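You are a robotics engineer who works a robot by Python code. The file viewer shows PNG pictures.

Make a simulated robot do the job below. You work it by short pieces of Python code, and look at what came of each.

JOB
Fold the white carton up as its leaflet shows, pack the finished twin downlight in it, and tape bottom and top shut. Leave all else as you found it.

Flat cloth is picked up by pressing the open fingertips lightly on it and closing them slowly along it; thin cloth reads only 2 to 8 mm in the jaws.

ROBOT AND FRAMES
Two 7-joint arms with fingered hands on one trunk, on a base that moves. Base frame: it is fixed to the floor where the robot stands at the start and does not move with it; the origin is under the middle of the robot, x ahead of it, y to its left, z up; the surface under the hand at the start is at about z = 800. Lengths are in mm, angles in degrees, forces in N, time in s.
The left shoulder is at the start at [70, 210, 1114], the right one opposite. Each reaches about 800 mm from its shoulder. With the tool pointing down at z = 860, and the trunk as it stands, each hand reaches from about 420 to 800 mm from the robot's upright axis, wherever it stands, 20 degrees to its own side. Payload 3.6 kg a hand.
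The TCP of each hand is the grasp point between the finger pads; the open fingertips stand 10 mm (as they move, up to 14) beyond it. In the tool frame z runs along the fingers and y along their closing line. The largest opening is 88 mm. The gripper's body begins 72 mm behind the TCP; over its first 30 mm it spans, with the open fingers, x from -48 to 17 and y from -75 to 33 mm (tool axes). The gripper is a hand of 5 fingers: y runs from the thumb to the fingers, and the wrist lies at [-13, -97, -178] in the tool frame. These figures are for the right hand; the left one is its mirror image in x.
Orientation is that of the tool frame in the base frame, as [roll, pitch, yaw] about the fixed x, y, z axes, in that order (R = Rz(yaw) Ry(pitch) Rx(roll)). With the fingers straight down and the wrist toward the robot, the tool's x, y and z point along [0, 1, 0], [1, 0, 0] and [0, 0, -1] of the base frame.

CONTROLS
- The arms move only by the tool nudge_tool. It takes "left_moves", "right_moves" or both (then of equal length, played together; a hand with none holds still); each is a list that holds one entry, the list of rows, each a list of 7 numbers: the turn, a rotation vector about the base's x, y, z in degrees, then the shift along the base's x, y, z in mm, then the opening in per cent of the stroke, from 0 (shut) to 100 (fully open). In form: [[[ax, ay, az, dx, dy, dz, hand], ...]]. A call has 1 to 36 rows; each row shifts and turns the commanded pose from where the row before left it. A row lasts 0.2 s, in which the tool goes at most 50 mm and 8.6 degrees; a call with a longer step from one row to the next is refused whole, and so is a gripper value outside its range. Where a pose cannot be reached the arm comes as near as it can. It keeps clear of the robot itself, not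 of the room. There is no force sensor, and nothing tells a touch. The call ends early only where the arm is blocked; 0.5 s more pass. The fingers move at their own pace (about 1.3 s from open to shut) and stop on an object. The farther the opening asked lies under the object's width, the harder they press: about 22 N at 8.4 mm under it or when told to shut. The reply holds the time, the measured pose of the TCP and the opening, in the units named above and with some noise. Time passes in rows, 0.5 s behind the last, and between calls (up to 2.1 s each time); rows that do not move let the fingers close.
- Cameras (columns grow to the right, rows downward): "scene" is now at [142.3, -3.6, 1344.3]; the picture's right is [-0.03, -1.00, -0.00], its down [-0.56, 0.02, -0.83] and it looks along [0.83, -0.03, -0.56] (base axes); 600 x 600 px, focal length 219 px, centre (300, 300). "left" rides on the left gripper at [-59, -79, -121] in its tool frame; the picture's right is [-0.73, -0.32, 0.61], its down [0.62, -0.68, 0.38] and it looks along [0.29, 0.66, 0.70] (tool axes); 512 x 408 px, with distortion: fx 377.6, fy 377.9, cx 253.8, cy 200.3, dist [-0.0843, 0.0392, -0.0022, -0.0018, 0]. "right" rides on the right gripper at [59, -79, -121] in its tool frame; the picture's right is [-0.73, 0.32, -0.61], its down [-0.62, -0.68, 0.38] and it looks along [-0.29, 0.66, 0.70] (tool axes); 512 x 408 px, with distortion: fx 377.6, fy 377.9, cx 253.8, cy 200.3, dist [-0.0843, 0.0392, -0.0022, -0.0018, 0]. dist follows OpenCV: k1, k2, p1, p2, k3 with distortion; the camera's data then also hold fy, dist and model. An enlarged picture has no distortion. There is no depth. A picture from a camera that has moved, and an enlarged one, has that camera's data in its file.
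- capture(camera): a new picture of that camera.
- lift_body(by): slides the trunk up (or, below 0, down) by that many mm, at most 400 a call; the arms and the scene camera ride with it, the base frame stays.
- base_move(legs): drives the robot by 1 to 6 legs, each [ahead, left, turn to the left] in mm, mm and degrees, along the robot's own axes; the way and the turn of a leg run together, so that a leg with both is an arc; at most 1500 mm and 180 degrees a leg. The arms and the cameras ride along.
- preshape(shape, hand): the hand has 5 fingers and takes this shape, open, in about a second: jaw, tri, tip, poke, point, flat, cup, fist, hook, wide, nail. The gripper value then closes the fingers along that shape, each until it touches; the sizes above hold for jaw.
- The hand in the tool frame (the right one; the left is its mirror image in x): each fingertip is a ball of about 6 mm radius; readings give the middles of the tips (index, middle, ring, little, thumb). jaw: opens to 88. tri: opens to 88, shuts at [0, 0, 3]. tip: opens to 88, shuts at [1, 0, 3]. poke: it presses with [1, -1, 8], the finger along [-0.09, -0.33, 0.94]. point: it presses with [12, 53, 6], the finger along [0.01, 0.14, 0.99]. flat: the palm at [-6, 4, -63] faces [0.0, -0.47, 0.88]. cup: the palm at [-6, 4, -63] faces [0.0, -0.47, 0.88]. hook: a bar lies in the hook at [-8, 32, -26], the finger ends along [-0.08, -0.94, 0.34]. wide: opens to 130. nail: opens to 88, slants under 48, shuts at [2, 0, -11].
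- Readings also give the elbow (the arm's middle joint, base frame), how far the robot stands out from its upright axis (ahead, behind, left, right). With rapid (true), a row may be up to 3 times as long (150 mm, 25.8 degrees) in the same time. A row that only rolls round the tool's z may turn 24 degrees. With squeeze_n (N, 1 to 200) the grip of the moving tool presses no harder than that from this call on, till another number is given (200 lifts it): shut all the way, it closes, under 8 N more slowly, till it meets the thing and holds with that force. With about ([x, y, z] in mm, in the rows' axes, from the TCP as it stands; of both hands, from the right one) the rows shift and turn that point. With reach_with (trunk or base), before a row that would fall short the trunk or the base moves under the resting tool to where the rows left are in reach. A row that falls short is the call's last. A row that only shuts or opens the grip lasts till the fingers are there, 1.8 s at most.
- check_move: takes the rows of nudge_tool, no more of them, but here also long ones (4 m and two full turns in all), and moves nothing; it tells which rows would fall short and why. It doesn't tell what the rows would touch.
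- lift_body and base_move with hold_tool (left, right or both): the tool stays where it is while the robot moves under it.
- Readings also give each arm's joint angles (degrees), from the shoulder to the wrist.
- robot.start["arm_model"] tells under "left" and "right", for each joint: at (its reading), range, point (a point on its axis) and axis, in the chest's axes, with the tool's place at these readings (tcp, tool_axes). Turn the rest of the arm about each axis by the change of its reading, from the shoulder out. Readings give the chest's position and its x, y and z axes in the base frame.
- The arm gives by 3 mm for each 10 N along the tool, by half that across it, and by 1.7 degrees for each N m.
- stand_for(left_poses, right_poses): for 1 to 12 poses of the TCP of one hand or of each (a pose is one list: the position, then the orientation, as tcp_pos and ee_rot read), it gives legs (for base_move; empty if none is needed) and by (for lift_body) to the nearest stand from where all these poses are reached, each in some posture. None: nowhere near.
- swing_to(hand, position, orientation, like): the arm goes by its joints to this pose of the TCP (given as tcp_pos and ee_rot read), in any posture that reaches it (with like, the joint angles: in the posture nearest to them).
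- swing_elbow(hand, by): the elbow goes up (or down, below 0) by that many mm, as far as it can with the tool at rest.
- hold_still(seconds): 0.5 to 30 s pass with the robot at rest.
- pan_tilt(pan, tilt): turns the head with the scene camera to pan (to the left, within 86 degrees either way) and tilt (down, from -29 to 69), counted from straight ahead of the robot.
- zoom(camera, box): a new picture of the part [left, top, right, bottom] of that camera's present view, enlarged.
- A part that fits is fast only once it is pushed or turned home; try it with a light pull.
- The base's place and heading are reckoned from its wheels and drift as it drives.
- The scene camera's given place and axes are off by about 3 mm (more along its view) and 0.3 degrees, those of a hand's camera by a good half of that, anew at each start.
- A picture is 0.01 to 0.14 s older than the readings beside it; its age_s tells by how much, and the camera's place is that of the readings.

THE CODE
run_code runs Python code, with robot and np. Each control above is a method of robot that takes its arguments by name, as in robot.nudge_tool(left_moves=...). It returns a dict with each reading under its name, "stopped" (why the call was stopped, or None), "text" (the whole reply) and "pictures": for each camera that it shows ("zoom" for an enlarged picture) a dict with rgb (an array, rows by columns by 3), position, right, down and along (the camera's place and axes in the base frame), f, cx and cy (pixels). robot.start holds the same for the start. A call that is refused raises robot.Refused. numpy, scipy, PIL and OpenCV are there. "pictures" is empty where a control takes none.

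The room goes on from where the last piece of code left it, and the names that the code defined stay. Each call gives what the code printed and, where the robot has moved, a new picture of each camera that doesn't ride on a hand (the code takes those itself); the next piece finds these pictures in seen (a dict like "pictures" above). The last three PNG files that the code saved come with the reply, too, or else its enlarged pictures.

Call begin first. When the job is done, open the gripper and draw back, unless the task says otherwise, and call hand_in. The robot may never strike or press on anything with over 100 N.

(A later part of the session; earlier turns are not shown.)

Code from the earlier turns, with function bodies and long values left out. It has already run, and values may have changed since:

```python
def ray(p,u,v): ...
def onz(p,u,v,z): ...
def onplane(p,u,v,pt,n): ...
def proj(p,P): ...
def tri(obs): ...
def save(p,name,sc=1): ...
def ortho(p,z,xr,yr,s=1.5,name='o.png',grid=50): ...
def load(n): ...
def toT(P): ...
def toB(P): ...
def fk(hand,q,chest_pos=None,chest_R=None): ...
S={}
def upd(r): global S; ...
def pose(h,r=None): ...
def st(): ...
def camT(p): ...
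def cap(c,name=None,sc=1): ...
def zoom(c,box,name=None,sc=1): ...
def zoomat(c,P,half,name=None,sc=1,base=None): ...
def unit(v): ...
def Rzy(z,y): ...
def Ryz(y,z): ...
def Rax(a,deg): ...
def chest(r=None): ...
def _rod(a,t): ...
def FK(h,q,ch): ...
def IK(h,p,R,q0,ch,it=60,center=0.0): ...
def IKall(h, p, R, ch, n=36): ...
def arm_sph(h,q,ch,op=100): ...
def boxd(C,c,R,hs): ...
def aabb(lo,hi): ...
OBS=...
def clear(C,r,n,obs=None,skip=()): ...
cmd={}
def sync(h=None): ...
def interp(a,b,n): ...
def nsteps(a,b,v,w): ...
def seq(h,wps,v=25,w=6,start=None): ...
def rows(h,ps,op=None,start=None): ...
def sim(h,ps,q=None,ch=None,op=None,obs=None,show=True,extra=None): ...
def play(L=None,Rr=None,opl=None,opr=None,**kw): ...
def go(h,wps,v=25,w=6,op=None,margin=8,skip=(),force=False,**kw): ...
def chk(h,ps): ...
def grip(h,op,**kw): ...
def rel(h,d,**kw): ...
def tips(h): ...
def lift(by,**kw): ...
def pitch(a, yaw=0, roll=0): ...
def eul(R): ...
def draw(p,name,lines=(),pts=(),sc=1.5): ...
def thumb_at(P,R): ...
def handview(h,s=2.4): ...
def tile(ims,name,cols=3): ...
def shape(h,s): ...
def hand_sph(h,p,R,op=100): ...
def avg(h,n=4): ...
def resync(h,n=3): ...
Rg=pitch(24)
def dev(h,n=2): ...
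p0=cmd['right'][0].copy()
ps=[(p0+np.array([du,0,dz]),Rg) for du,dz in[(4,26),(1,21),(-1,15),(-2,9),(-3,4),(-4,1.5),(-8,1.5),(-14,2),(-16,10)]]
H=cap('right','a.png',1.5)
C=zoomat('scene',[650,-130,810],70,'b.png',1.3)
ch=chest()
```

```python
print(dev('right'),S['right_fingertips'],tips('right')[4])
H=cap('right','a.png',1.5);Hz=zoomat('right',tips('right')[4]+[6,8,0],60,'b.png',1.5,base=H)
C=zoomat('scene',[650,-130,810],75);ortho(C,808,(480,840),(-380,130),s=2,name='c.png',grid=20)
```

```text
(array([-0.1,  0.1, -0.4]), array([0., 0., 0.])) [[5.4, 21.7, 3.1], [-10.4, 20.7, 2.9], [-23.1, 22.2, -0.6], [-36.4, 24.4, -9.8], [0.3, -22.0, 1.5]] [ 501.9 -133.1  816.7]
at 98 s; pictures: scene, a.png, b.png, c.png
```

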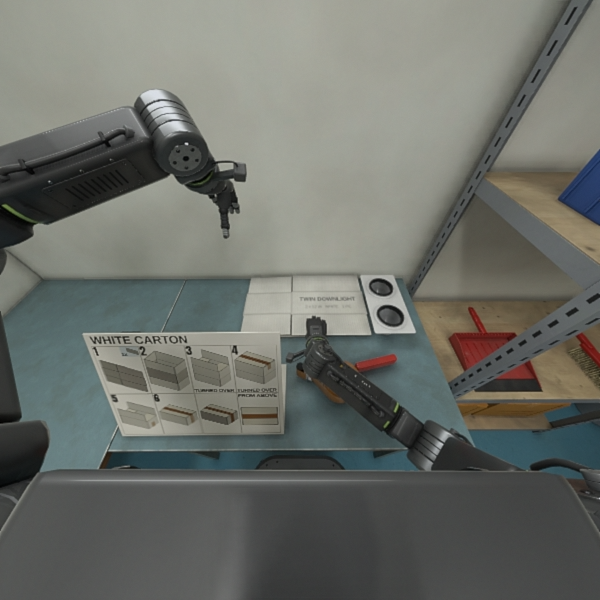

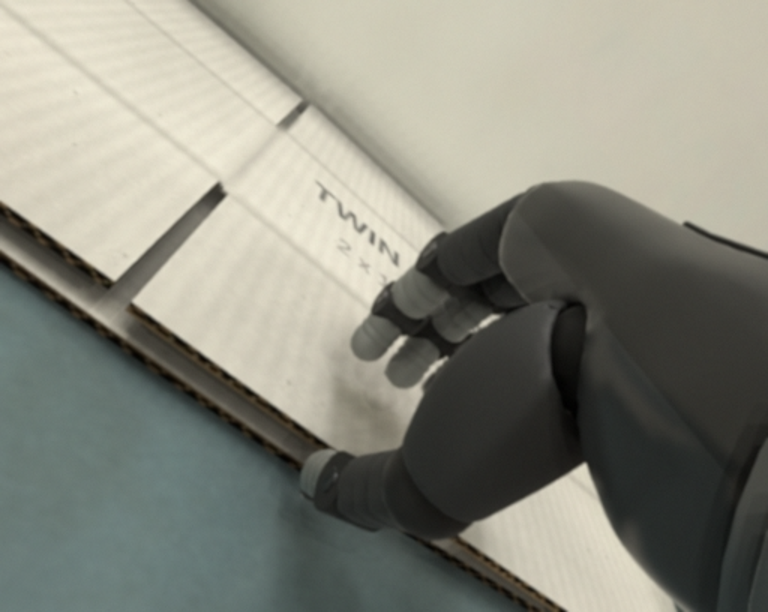

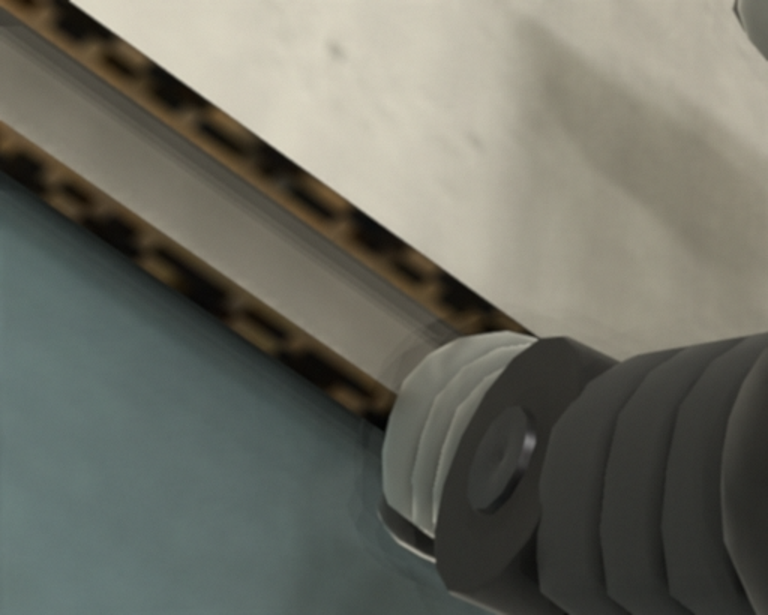

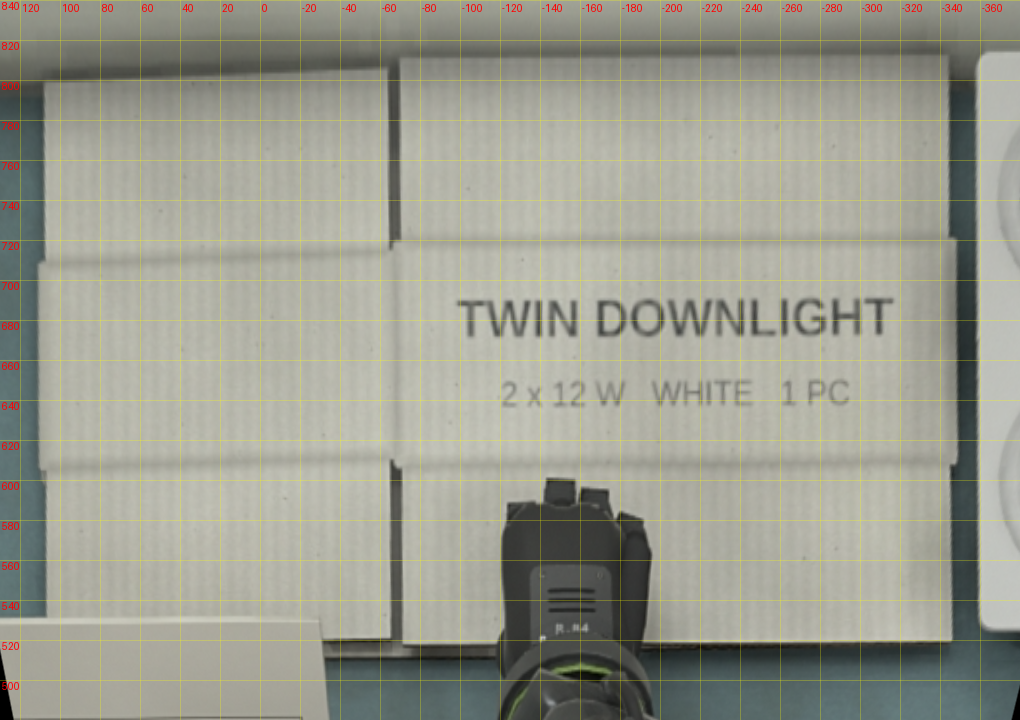

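```python
th=np.array([0,-22.2,2.5]);Rg=pitch(20)
go('right',[thumb_at([502,-198,817],Rg)],v=15)
go('right',[thumb_at([506,-198,808.6],Rg)],v=4,skip=('table',))
for u in(510,512,513.5,515):
    go('right',[thumb_at([u,-198,808.6],Rg)],skip=('table',))
    d=dev('right');print(u,d,S['right_fingertips'][4],S['right_opening'],tips('right')[4])
H=cap('right','a.png',1.5);Hz=zoomat('right',tips('right')[4]+[6,8,0],60,'b.png',1.5,base=H)
```

```text
off right [-1.1 -2.8 -0.5] [-0.1 -0.3  0.2]
510 (array([-1. , -2.8, -0.5]), array([ 0. , -0.3,  0.2])) [0.2, -23.0, 3.2] 31.8 [ 508.6 -200.7  807. ]
512 (array([-1.7, -1.3, -0.6]), array([-0.1, -0.2,  0.2])) [-0.2, -21.8, 2.5] 32.0 [ 510.6 -199.6  808. ]
513.5 (array([-1.3, -0.8, -0.8]), array([-0. , -0.2,  0.2])) [-0.4, -22.1, 2.1] 32.8 [ 511.7 -198.8  808.5]
515 (array([-0.6, -2. ,  0.1]), array([ 0. , -0.2,  0.1])) [0.2, -21.9, 3.1] 29.8 [ 514.8 -199.8  808.3]
at 107 s; pictures: scene, a.png, b.png
```

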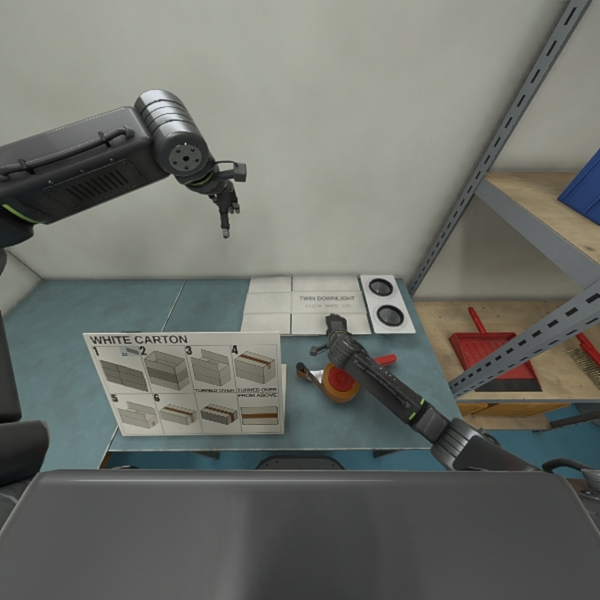

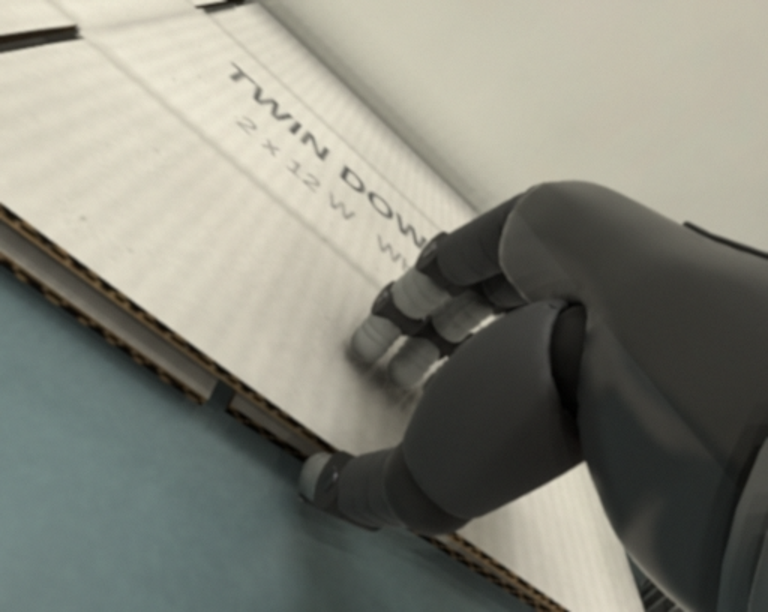

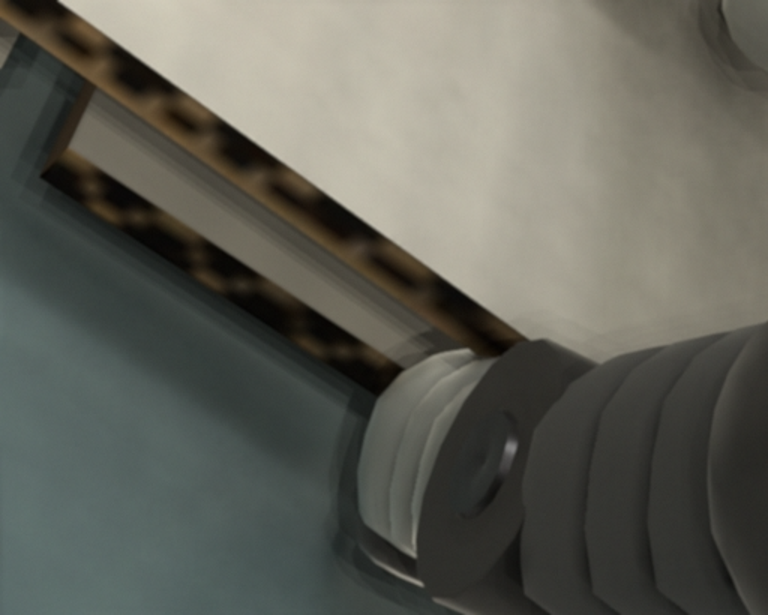

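```python
ps=[thumb_at([u,-198,z],pitch(a)) for u,z,a in[(515.5,810.5,23),(516,813,26),(517,816,29),(518,820,32),(520,825,35),(522,830,37)]]
sim('right',ps);play(None,ps);print(dev('right'),S['right_fingertips'][4],S['right_opening'],tips('right')[4])
H=cap('right','a.png',1.5);C=zoomat('scene',[650,-130,810],75,'b.png',1.3)
```

```text
right 6 rows; unreachable [] 0 | clear {'table': (5, 'th', 0), 'roll': (17, 'wrist', 5), 'roller': (18, 'cam', 4), 'handle': (50, 'flange', 3), 'roll2': (14, 'flange', 4), 'tape': (19, 'cam', 4)} | q [8, 20, -43, 95, -49, -44, 76]
 off right [-2.7 -0.5 -0.8] [-0.   0.3  0.2]
(array([-3.9, -1.6, -1. ]), array([-0. ,  0.3,  0.2])) [-0.3, -24.2, 3.7] 32.4 [ 517.  -200.   826.9]
at 110 s; pictures: scene, a.png, b.png
```

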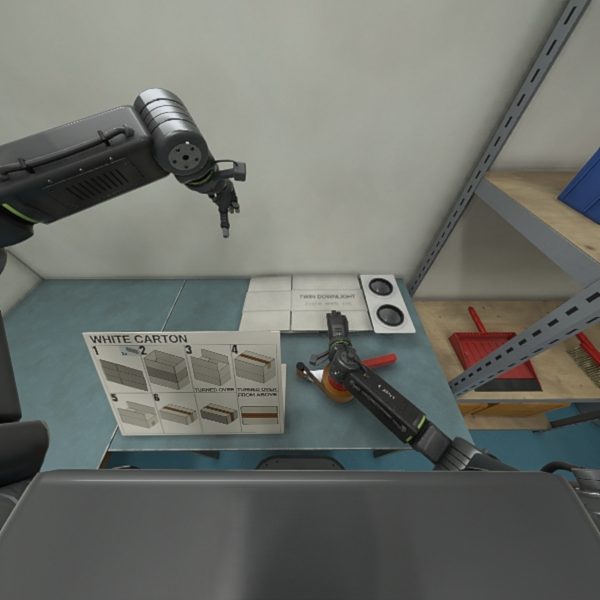

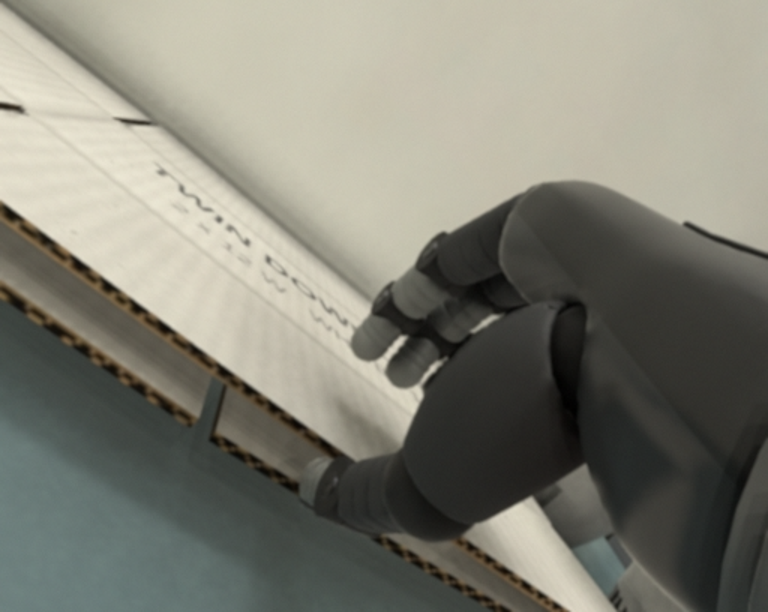

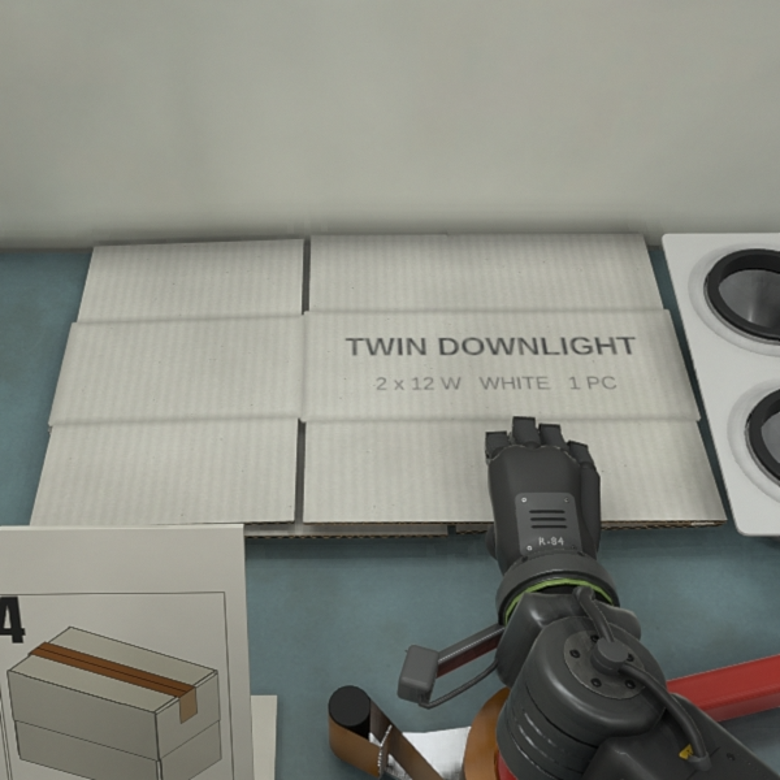

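```python
ps=[thumb_at([u,-198,z],pitch(a)) for u,z,a in[(521,834,39),(521,838,41),(521.5,842,43),(522,846,45),(523,849,47)]]
sim('right',ps);play(None,ps);print(dev('right'),S['right_fingertips'][4],S['right_opening'],tips('right')[4])
R47=pitch(47)
for u,z in[(526,848),(529,847)]:
    play(None,[thumb_at([u,-198,z],R47)]);d=dev('right');print(u,d,S['right_fingertips'][4],S['right_opening'],tips('right')[4])
    if d[0][0]<-4: break
H=cap('right','a.png',1.5);C=zoomat('scene',[650,-130,810],75,'b.png',1.3)
```

```text
right 5 rows; unreachable [] 0 | clear {'table': (28, 'th', 0), 'roll': (6, 'wrist', 4), 'roller': (14, 'cam', 4), 'handle': (47, 'wrist', 4), 'roll2': (6, 'wrist', 4), 'tape': (14, 'cam', 4)} | q [6, 20, -43, 96, -66, -42, 89]
 off right [-4.3  0.1 -1.3] [-0.   0.7  0.1]
(array([-4.3, -0.1, -1.2]), array([-0. ,  0.7,  0.1])) [-1.3, -21.6, 1.6] 31.2 [ 518.3 -199.6  849. ]
 off right [-6.3 -1.1 -0.1] [0.  0.7 0. ]
526 (array([-6. , -1.5,  0.4]), array([ 0. ,  0.8, -0. ])) [0.1, -24.1, 2.8] 31.0 [ 519.  -199.7  847.6]
at 115 s; pictures: scene, a.png, b.png
```

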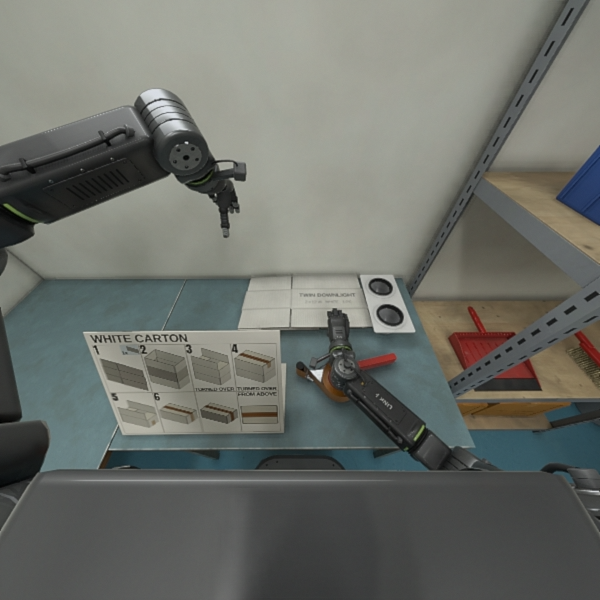

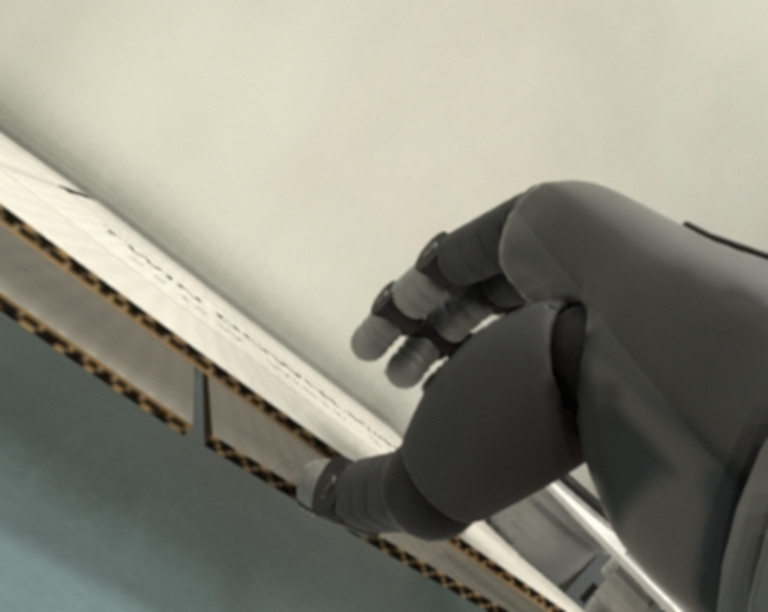

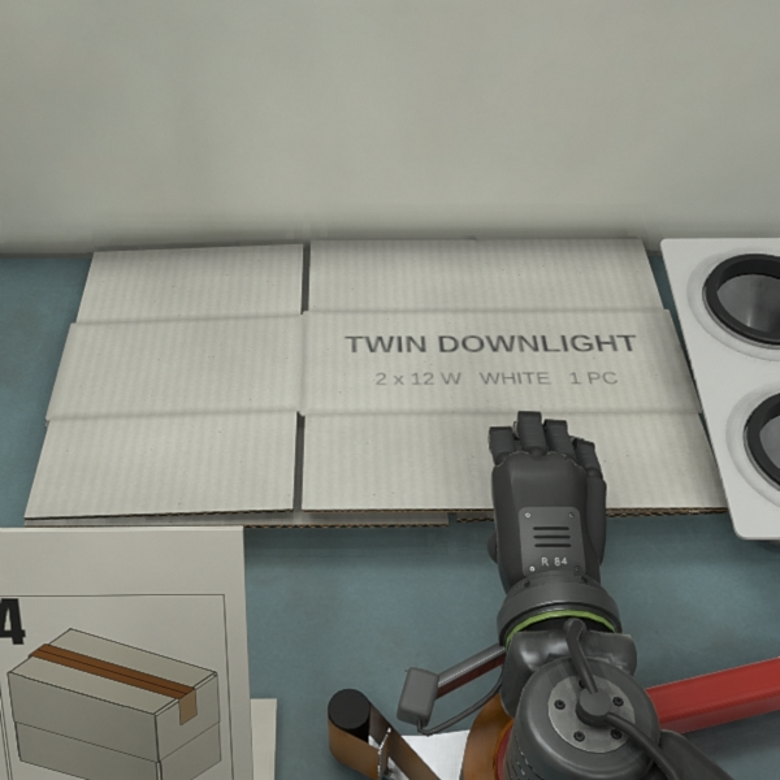

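```python
play(None,[thumb_at([522,-198,848],R47)]);d=dev('right');print(d,S['right_fingertips'][4],S['right_opening'],tips('right')[4])
H=cap('right');Hz=zoomat('right',tips('right')[4]+[4,6,0],60,'b.png',1.5,base=H)
t=tips('right')[4]
draw(Hz,'b.png',lines=[[t+6*np.array([np.cos(a),0,np.sin(a)]) for a in np.linspace(0,6.3,30)],[t,t+[15,0,0]],[t,t+[0,0,15]]],pts=[t],sc=2)
C=zoomat('scene',[520,-180,850],28,'c.png',1.3)
print(tri([(H,188/1.5,430/1.5),(C,300,300)]))
```

```text
off right [-5.5 -2.2  0.2] [-0.   0.7  0.1]
(array([-5.8, -2.1,  0.3]), array([-0. ,  0.7,  0.1])) [0.1, -19.7, 2.3] 30.2 [ 517.7 -200.   850.3]
(array([ 535.1, -175.3,  831. ]), [6.6, 6.6])
at 116 s; pictures: scene, b.png, c.png
```

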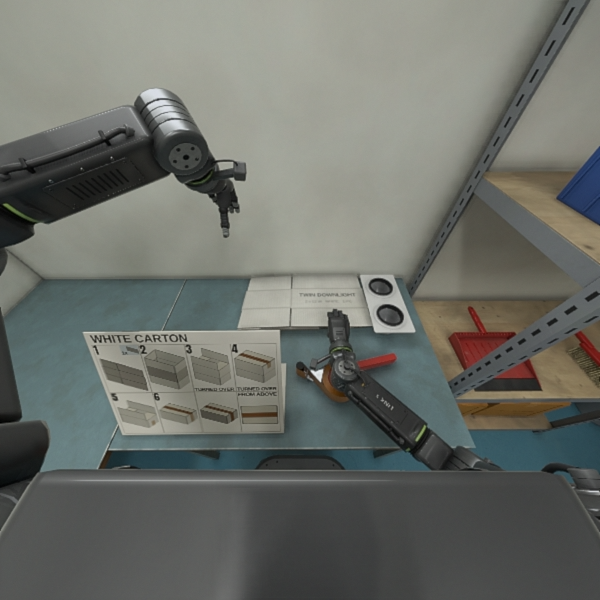

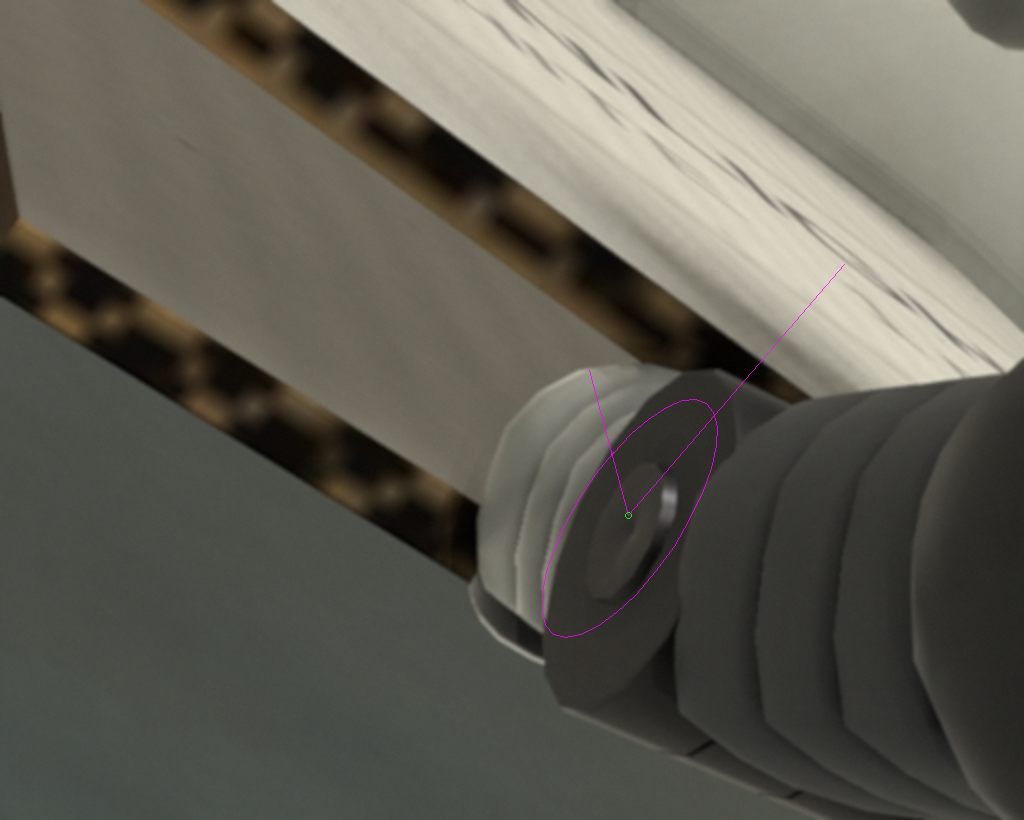

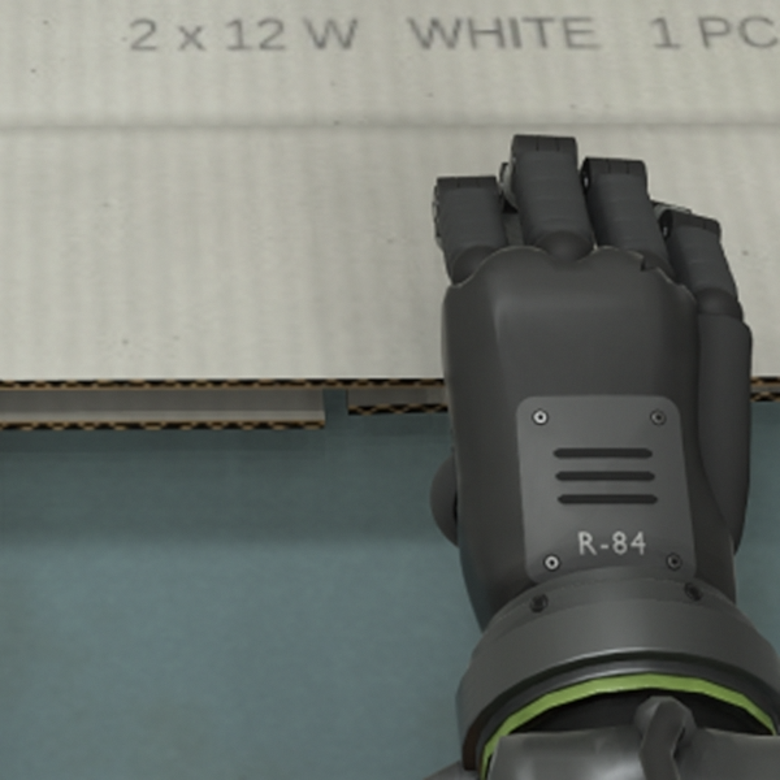

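```python
ps=[thumb_at([u,-198,z],pitch(a)) for u,z,a in[(520,843,44),(518,836,40),(516,828,35),(514,820,30),(513,813,26),(511,810,23),(504,810,22),(498,811,22),(496,825,22),(496,860,22),(490,900,22)]]
sim('right',ps);play(None,ps);print(dev('right'))
upd(robot.base_move(legs=[[0,-130,0]]));sync();st()
C=zoomat('scene',[650,-130,810],85);ortho(C,808,(300,840),(-500,130),s=1.6,name='c.png',grid=20)
ch=chest()
for yaw in(0,-30,20):
  for a in(0,15):
    sol=IKall('left',np.array([650,-90,820.]),pitch(a,yaw),ch,72)
    best=[]
    for q,m,e in sol:
        c=clear(*arm_sph('left',q,ch,0),skip=('table',));best.append((min(v[0] for v in c.values()),round(m),np.round(q).astype(int).tolist(),np.round(e)))
    print(yaw,a,len(sol),sorted(best,key=lambda b:-min(b[0],b[1]*3))[:2])
```

```text
right 11 rows; unreachable [] 0 | clear {'table': (4, 'th', 5), 'leaflet': (59, 'cam', 10), 'roll': (9, 'wrist', 0), 'roller': (15, 'cam', 0), 'handle': (49, 'flange', 0), 'roll2': (9, 'wrist', 0), 'tape': (15, 'cam', 0)} | q [15, 26, -44, 114, -16, -68, 54]
(array([-1.2, -0.2, -0.4]), array([ 0.2, -0.2, -0.2]))
left T [ 568.3  -74.2 1208.9] y [1.0, 0.0, -0.0] z [-0.0, 0.0, -1.0] open 87.4 jaw q [108, 43, -89, 102, 74, -81, 60] elb [ 301.9  172.4 1328.1]
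right T [ 508.3 -328.   910.3] y [0.93, -0.0, 0.38] z [0.38, 0.0, -0.93] open 31.5 jaw q [14, 26, -44, 116, -17, -68, 54] elb [ 158.9 -552.9  983.1]
base T [  -1.9 -229. ] 0.1 chest z 1255.2 t 121.9
0 0 60 [(24, 13, [81, 14, -134, 58, -124, 27, -95], array([ 365.,   38., 1190.])), (24, 13, [81, 14, -134, 58, 56, -27, 85], array([ 365.,   38., 1190.]))]
0 15 36 [(6, 2, [83, 13, -145, 67, 14, -35, 132], array([ 367.,   35., 1196.])), (2, 7, [82, 15, -140, 67, 14, -36, 128], array([ 364.,   44., 1189.]))]
-30 0 70 [(27, 10, [81, 16, -137, 51, 129, -10, -12], array([ 362.,   48., 1185.])), (23, 15, [79, 17, -132, 51, 118, -12, -6], array([ 359.,   54., 1180.]))]
-30 15 77 [(7, 3, [81, 19, -144, 59, 121, 14, -1], array([ 358.,   65., 1187.])), (7, 4, [81, -17, 143, 59, 144, 45, 52], array([ 360.,  -92., 1186.]))]
20 0 62 [(26, 10, [81, 9, -137, 55, -120, 40, -79], array([ 369.,   10., 1189.])), (26, 10, [81, 9, -137, 55, 60, -40, 101], array([ 369.,   10., 1189.]))]
20 15 58 [(11, 2, [27, -21, 14, 62, 131, 38, -150], array([ 225., -122., 1012.])), (11, 2, [27, -21, 14, 62, -49, -38, 30], array([ 225., -122., 1012.]))]
at 122 s; pictures: scene, c.png
```

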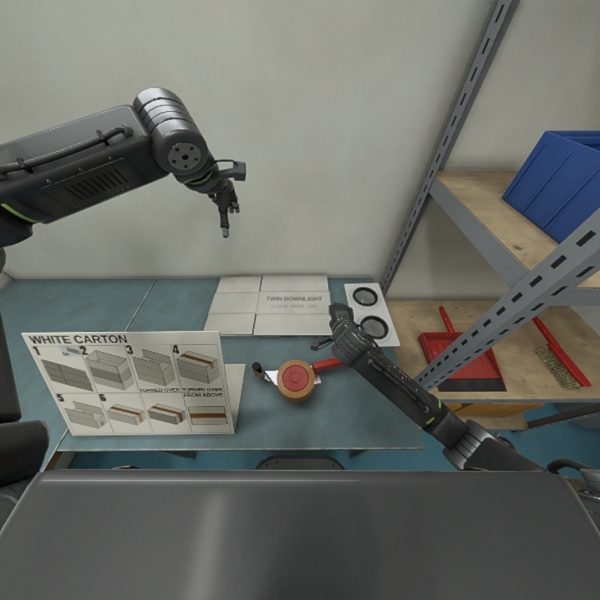

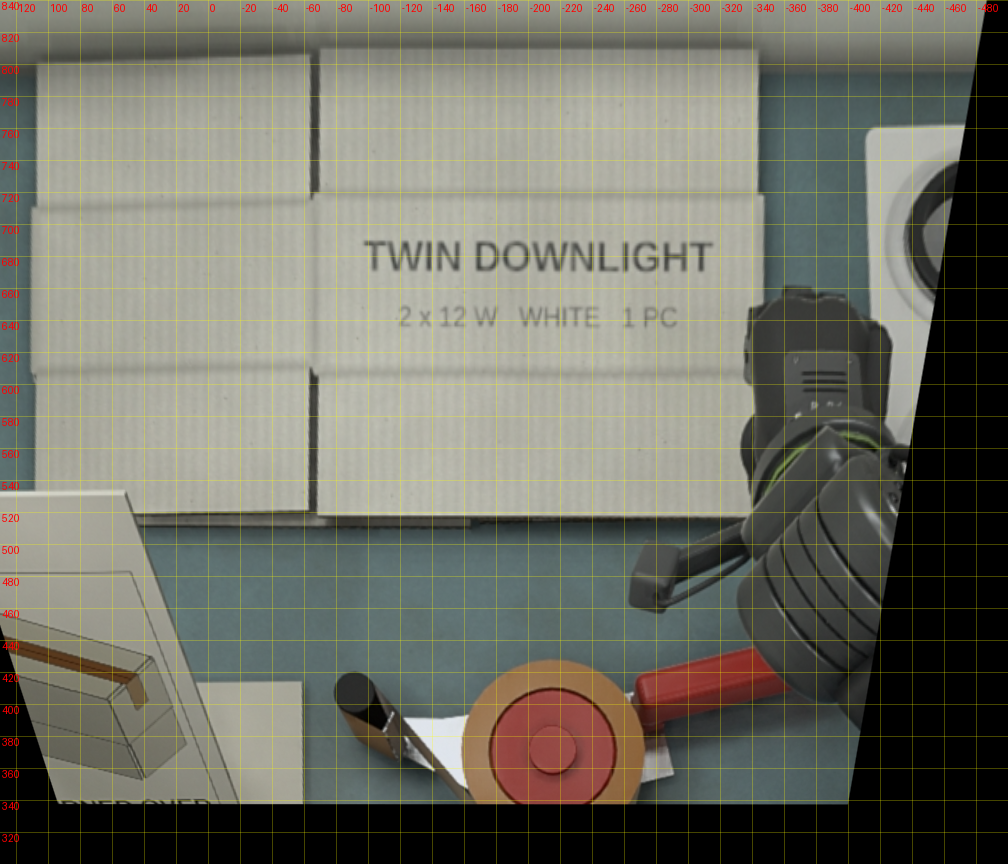

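```python
D1=zoomat('scene',[600,-420,860],60,'a.png',1.4)
ortho(D1,879,(400,820),(-600,-250),s=2,name='b.png',grid=20)
H=cap('right','c.png',1.5)
```

```text
at 122 s; pictures: a.png, b.png, c.png
```

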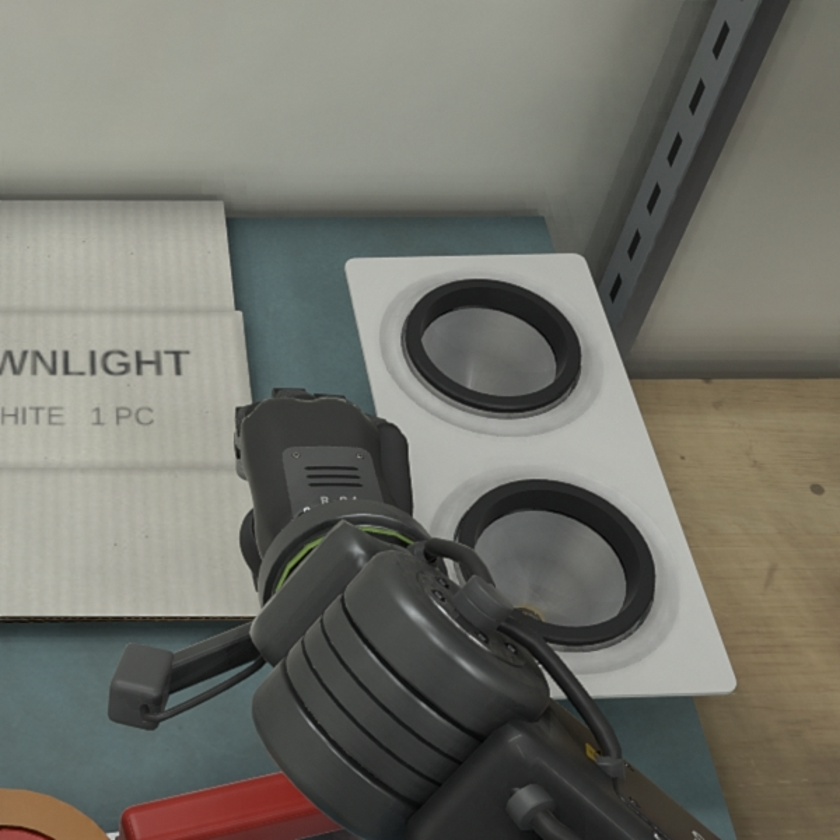

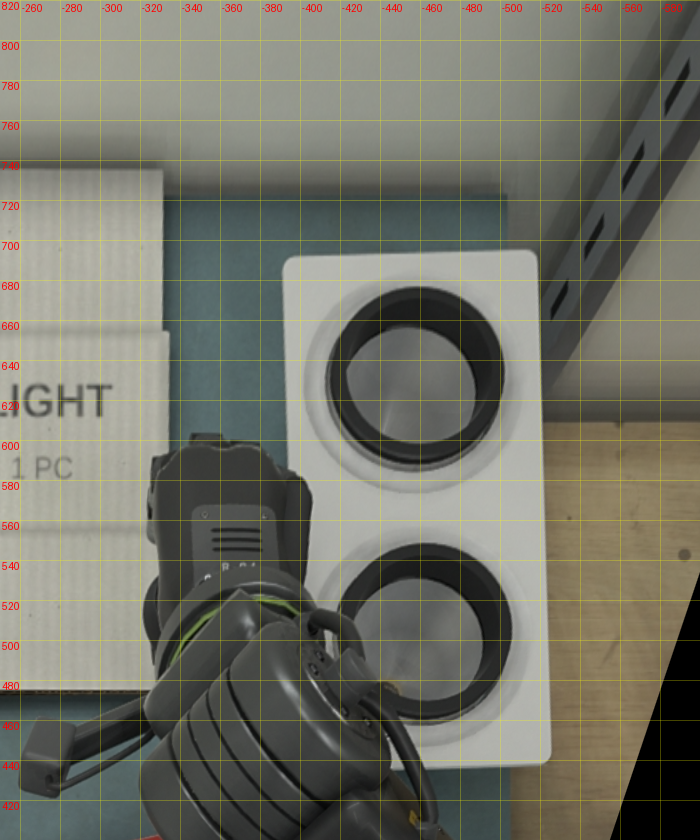

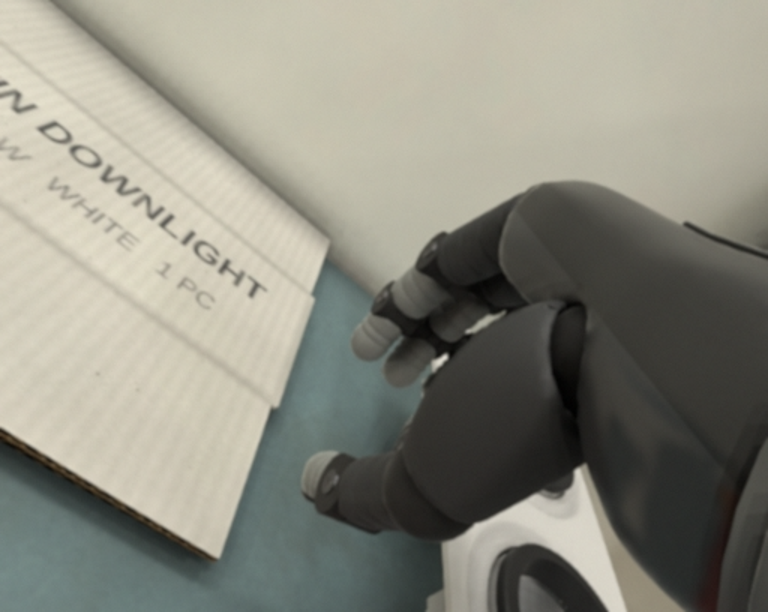

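```python
OBS['dl']=aabb([434,-526,800],[697,-391,892])
def mutual(ql,qr,ch,ol=100,orr=100):
    A,ra,na=arm_sph('left',ql,ch,ol);B,rb,nb=arm_sph('right',qr,ch,orr)
    D=np.linalg.norm(A[:,None]-B[None],axis=2)-ra[:,None]-rb[None];i,j=np.unravel_index(D.argmin(),D.shape);return round(D[i,j]),na[i],nb[j]
for dz in(0,40,70):
  ch=chest();ch=(ch[0]+[0,0,dz],ch[1])
  for P,a,yaw in[([625,-90,820],0,0),([625,-90,820],-10,0),([625,-90,820],0,-25),([625,-90,820],-10,-25)]:
    wp=[([590,-70,1130],pitch(a,yaw)),([P[0],P[1],950],None),(P,None)]
    ps=seq('left',wp);ps=[(p+[0,0,dz*max(0,1-i/5)],R) for i,(p,R) in enumerate(ps)]
    print(dz,a,yaw,end=' ');sim('left',ps,ch=ch,op=0)
```

```text
0 0 0 left 18 rows; unreachable [] 0 | clear {'table': (10, 'm', 17), 'leaflet': (-15, 'fa2', 17), 'brace': (64, 'fa3', 17)} | q [68, 25, -104, 67, 38, -42, 74]
0 -10 0 left 18 rows; unreachable [] 0 | clear {'table': (9, 'm', 17), 'leaflet': (-4, 'fa1', 17)} | q [70, 21, -103, 58, 59, -45, 55]
0 0 -25 left 19 rows; unreachable [] 0 | clear {'table': (10, 'm', 18), 'leaflet': (-16, 'fa1', 18), 'brace': (66, 'fa3', 18)} | q [66, 28, -100, 63, 60, -28, 29]
0 -10 -25 left 19 rows; unreachable [] 0 | clear {'table': (9, 'm', 18), 'leaflet': (-10, 'fa1', 18)} | q [68, 23, -98, 54, 75, -38, 14]
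40 0 0 left 18 rows; unreachable [] 0 | clear {'table': (10, 'm', 17), 'leaflet': (-11, 'fa2', 17), 'brace': (69, 'fa3', 17)} | q [64, 21, -105, 59, 36, -37, 74]
40 -10 0 left 18 rows; unreachable [] 0 | clear {'table': (9, 'm', 17), 'leaflet': (7, 'fa1', 17)} | q [65, 17, -103, 48, 60, -40, 52]
40 0 -25 left 19 rows; unreachable [] 0 | clear {'table': (10, 'm', 18), 'leaflet': (-10, 'fa2', 18)} | q [63, 24, -101, 54, 64, -22, 24]
40 -10 -25 left 19 rows; unreachable [] 0 | clear {'table': (9, 'm', 18), 'leaflet': (2, 'fa1', 18)} | q [63, 17, -97, 43, 79, -34, 6]
70 0 0 left 18 rows; unreachable [] 0 | clear {'table': (10, 'm', 17), 'leaflet': (-7, 'fa2', 17)} | q [61, 17, -105, 50, 36, -32, 73]
70 -10 0 left 18 rows; unreachable [] 0 | clear {'table': (9, 'm', 17), 'leaflet': (9, 'fa2', 17)} | q [61, 12, -102, 37, 63, -35, 46]
70 0 -25 left 19 rows; unreachable [] 0 | clear {'table': (10, 'm', 18), 'leaflet': (-6, 'fa2', 18)} | q [60, 19, -102, 44, 73, -18, 15]
70 -10 -25 left 19 rows; unreachable [] 0 | clear {'table': (9, 'm', 18), 'leaflet': (8, 'fa2', 18)} | q [59, 11, -94, 30, 85, -32, -5]
at 122 s; pictures: none, as the robot has not moved
```

```python
lift(50);
Rl=pitch(-6,0)
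wp=[([600,-70,1130],Rl),([625,-80,1000],None)]
sim('left',seq('left',wp));go('left',wp,op=0);st()
upd(robot.swing_elbow(hand='left',by=45));sync('left');st()
ql,_,_=sim('left',seq('left',[([625,-80,822],None)]),op=0)
th=np.array([0,-22.2,2.5])
qr,_,_=sim('right',seq('right',[([500,-215,960],pitch(22)),thumb_at([500,-198,830],pitch(22)),thumb_at([515,-198,808.6],pitch(22)),thumb_at([535,-198,850],pitch(40))]))
print(mutual(ql[-1],qr[-1],chest(),0,35))
```

```text
left 12 rows; unreachable [] 0 | clear {} | q [82, 33, -100, 80, 58, -57, 60]
left T [ 624.4  -80.1 1002.4] y [0.99, -0.0, -0.1] z [-0.1, 0.0, -0.99] open 0.0 jaw q [88, 32, -108, 82, 61, -53, 64] elb [ 341.3  119.8 1285.3]
right T [ 509.  -326.2  959.9] y [0.93, -0.0, 0.38] z [0.38, 0.0, -0.93] open 31.5 jaw q [14, 26, -44, 116, -17, -68, 54] elb [ 158.8 -555.5 1034.4]
base T [  -1.9 -229. ] 0.1 chest z 1306.5 t 127.0
left T [ 624.5  -79.9 1002.5] y [0.99, -0.0, -0.1] z [-0.1, 0.0, -0.99] open 0.0 jaw q [98, 28, -126, 82, 69, -43, 70] elb [ 351.4  103.3 1328.4]
right T [ 509.  -326.1  960. ] y [0.93, -0.0, 0.38] z [0.38, 0.0, -0.93] open 31.5 jaw q [14, 26, -44, 116, -17, -67, 54] elb [ 156.9 -552.8 1035.2]
base T [  -1.9 -229. ] 0.1 chest z 1307.2 t 128.2
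left 8 rows; unreachable [] 0 | clear {'table': (12, 'm', 7), 'leaflet': (25, 'fa2', 7)} | q [73, 15, -128, 51, 62, -27, 71]
right 15 rows; unreachable [] 0 | clear {'table': (3, 'th', 11), 'leaflet': (66, 'cam', 5), 'roll': (28, 'wrist', 14), 'roller': (29, 'cam', 11), 'handle': (57, 'flange', 11), 'roll2': (20, 'flange', 11), 'tape': (33, 'cam', 11)} | q [19, 3, -58, 71, -64, -51, 93]
(28, 'cam', 'pp1')
at 128 s; pictures: scene
```

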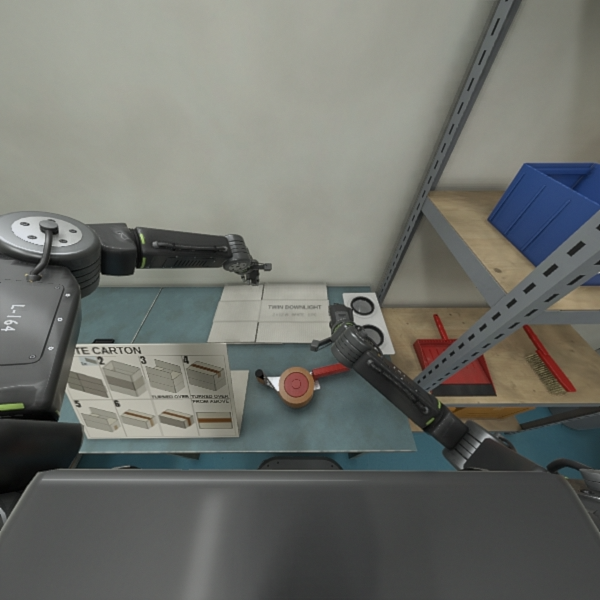

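```python
go('left',[([625,-62,900],None)]);st()
sim('left',seq('left',[([625,-62,826],None)]),op=0)
go('left',[([625,-62,845],None)],v=15);go('left',[([625,-62,826],None)],v=6);print(dev('left'))
Rg=pitch(20)
go('right',[([505,-215,950],Rg),thumb_at([502,-200,840],Rg)]);resync('right')
go('right',[thumb_at([505,-200,808.6],Rg)],v=6,skip=('table',))
for u in(510,513,515):
    go('right',[thumb_at([u,-200,808.6],Rg)],skip=('table',))
    d=dev('right');print(u,d,S['right_fingertips'][4],S['right_opening'],tips('right')[4])
st()
H=cap('right','a.png',1.5);Hz=zoomat('right',tips('right')[4]+[6,8,0],60,'b.png',1.5,base=H)
```

```text
left T [624.2 -62.9 899.2] y [0.99, -0.0, -0.1] z [-0.1, 0.0, -0.99] open 0.0 jaw q [83, 26, -122, 70, 59, -37, 70] elb [ 349.2   95.3 1254.5]
right T [ 509.  -326.2  960. ] y [0.93, -0.0, 0.38] z [0.38, 0.0, -0.93] open 31.5 jaw q [14, 26, -44, 116, -17, -68, 54] elb [ 157.9 -551.4 1036.2]
base T [  -1.9 -229. ] 0.1 chest z 1305.0 t 129.8
left 3 rows; unreachable [] 0 | clear {'table': (16, 'm', 2), 'leaflet': (23, 'fa2', 2)} | q [72, 19, -123, 54, 60, -29, 68]
(array([-0.4, -0.9, -1.3]), array([ 0.1, -0. , -0. ]))
 off right [-0.9 -2.5  1.7] [-0.1 -0.2  0.2]
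510 (array([-0.1,  0.7,  0.6]), array([-0.1, -0.1, -0.4])) [-0.1, -21.9, 3.0] 29.1 [ 510.3 -199.3  808.9]
513 (array([-0.4,  1.1,  0.7]), array([-0. , -0.1, -0.4])) [-0.2, -23.0, 2.2] 31.9 [ 511.8 -199.   809.2]
 off right [-1.8  2.   0.5] [-0.  -0.1 -0.4]
515 (array([-1.8,  0.8,  0.3]), array([-0.1, -0.1, -0.4])) [-0.6, -22.6, 2.2] 31.6 [ 512.7 -199.7  809. ]
left T [625.1 -62.  825.7] y [0.99, -0.0, -0.1] z [-0.1, 0.0, -0.99] open 0.0 jaw q [72, 20, -121, 55, 58, -30, 68] elb [ 349.6   63.8 1196.5]
right T [ 533.2 -199.2  818.8] y [0.94, -0.01, 0.34] z [0.34, -0.0, -0.94] open 31.6 jaw q [20, 1, -54, 71, -38, -52, 73] elb [ 186.2 -421.1 1019. ]
base T [  -1.9 -229. ] 0.1 chest z 1304.4 t 144.6
at 145 s; pictures: scene, a.png, b.png
```

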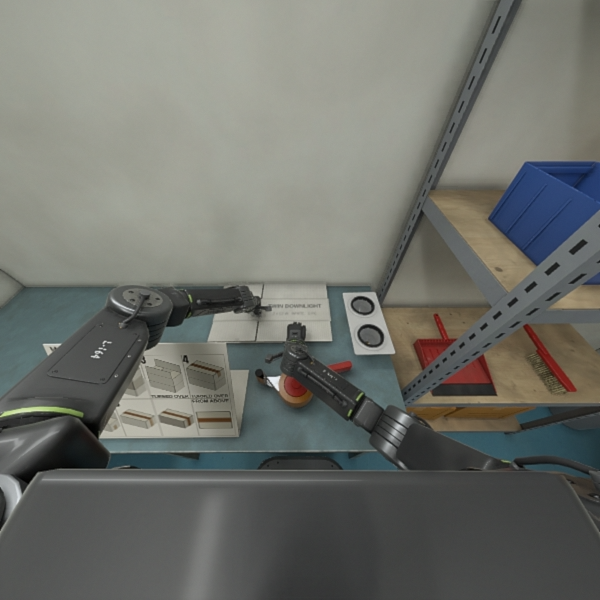

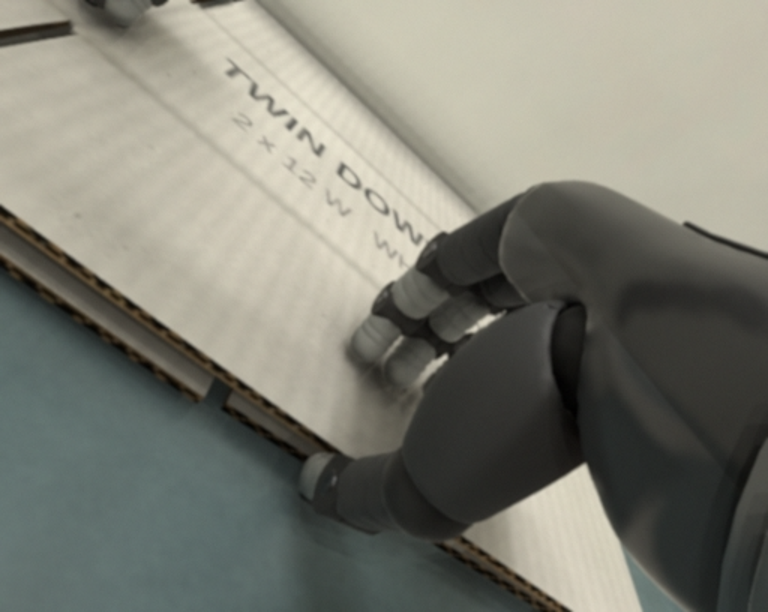

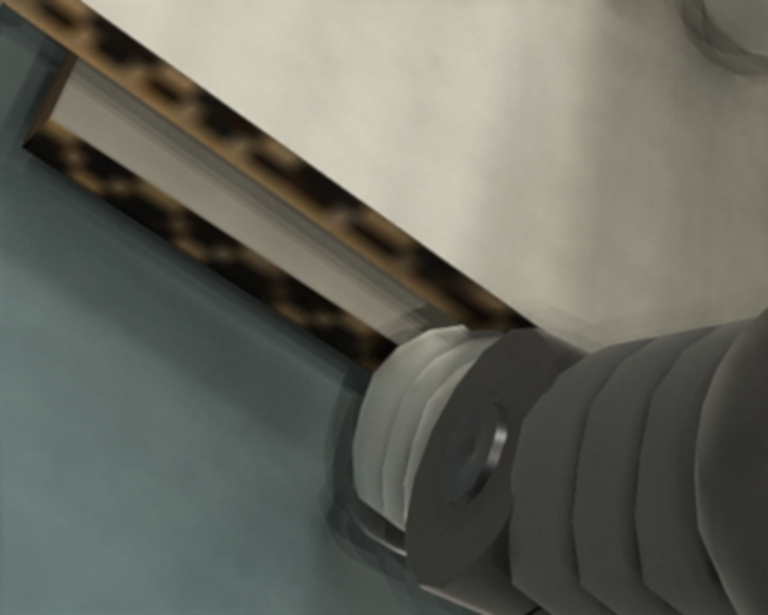

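```python
ps=[thumb_at([u,-200,z],pitch(a)) for u,z,a in[(515,811,22),(515,814,24),(515.5,818,27),(516,822,30),(517.5,827,33),(519.5,832,35)]]
play(None,ps);print(dev('right'),S['right_fingertips'][4],S['right_opening'],tips('right')[4],pose('left')[0])
H=cap('right','a.png',1.5);C=zoomat('scene',[600,-150,810],60,'b.png',1.3)
```

```text
(array([-0.9, -0.3, -1.5]), array([ 0. ,  0. , -0.4])) [-0.3, -23.4, 3.4] 30.9 [ 518.  -200.5  829.1] [626.3 -61.9 827.4]
at 148 s; pictures: scene, a.png, b.png
```

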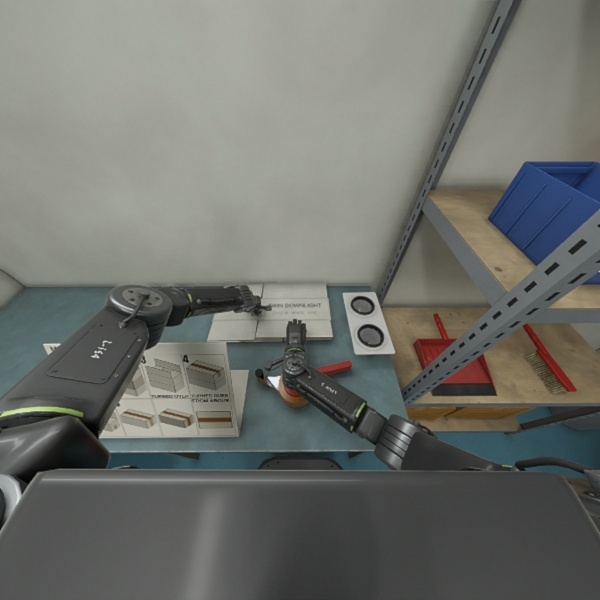

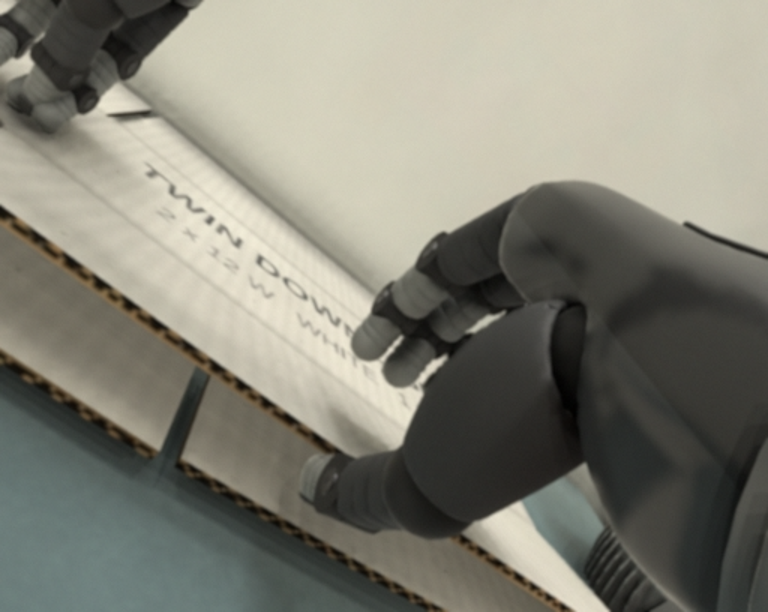

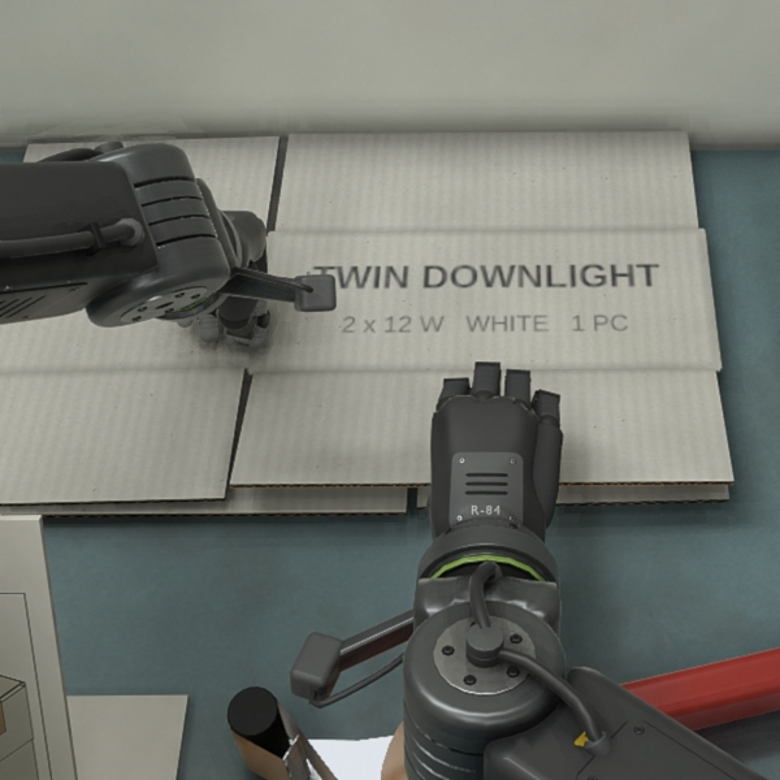

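```python
ps=[thumb_at([u,-200,z],pitch(a)) for u,z,a in[(522,835,36),(525,838,37),(529,841,38),(533,843,39),(537,845,40),(541,846,40)]]
play(None,ps);print(dev('right'),S['right_fingertips'][4],S['right_opening'],tips('right')[4],pose('left')[0])
H=cap('right','a.png',1.5);C=zoomat('scene',[600,-200,810],60,'b.png',1.3)
```

```text
off right [-4.   0.9  0.3] [ 0.   0.2 -0.1]
(array([-3.5,  0.8,  0.8]), array([ 0. ,  0.3, -0.1])) [0.0, -21.9, 3.5] 29.1 [ 538.6 -199.2  846.5] [624.8 -61.5 827.7]
at 150 s; pictures: scene, a.png, b.png
```

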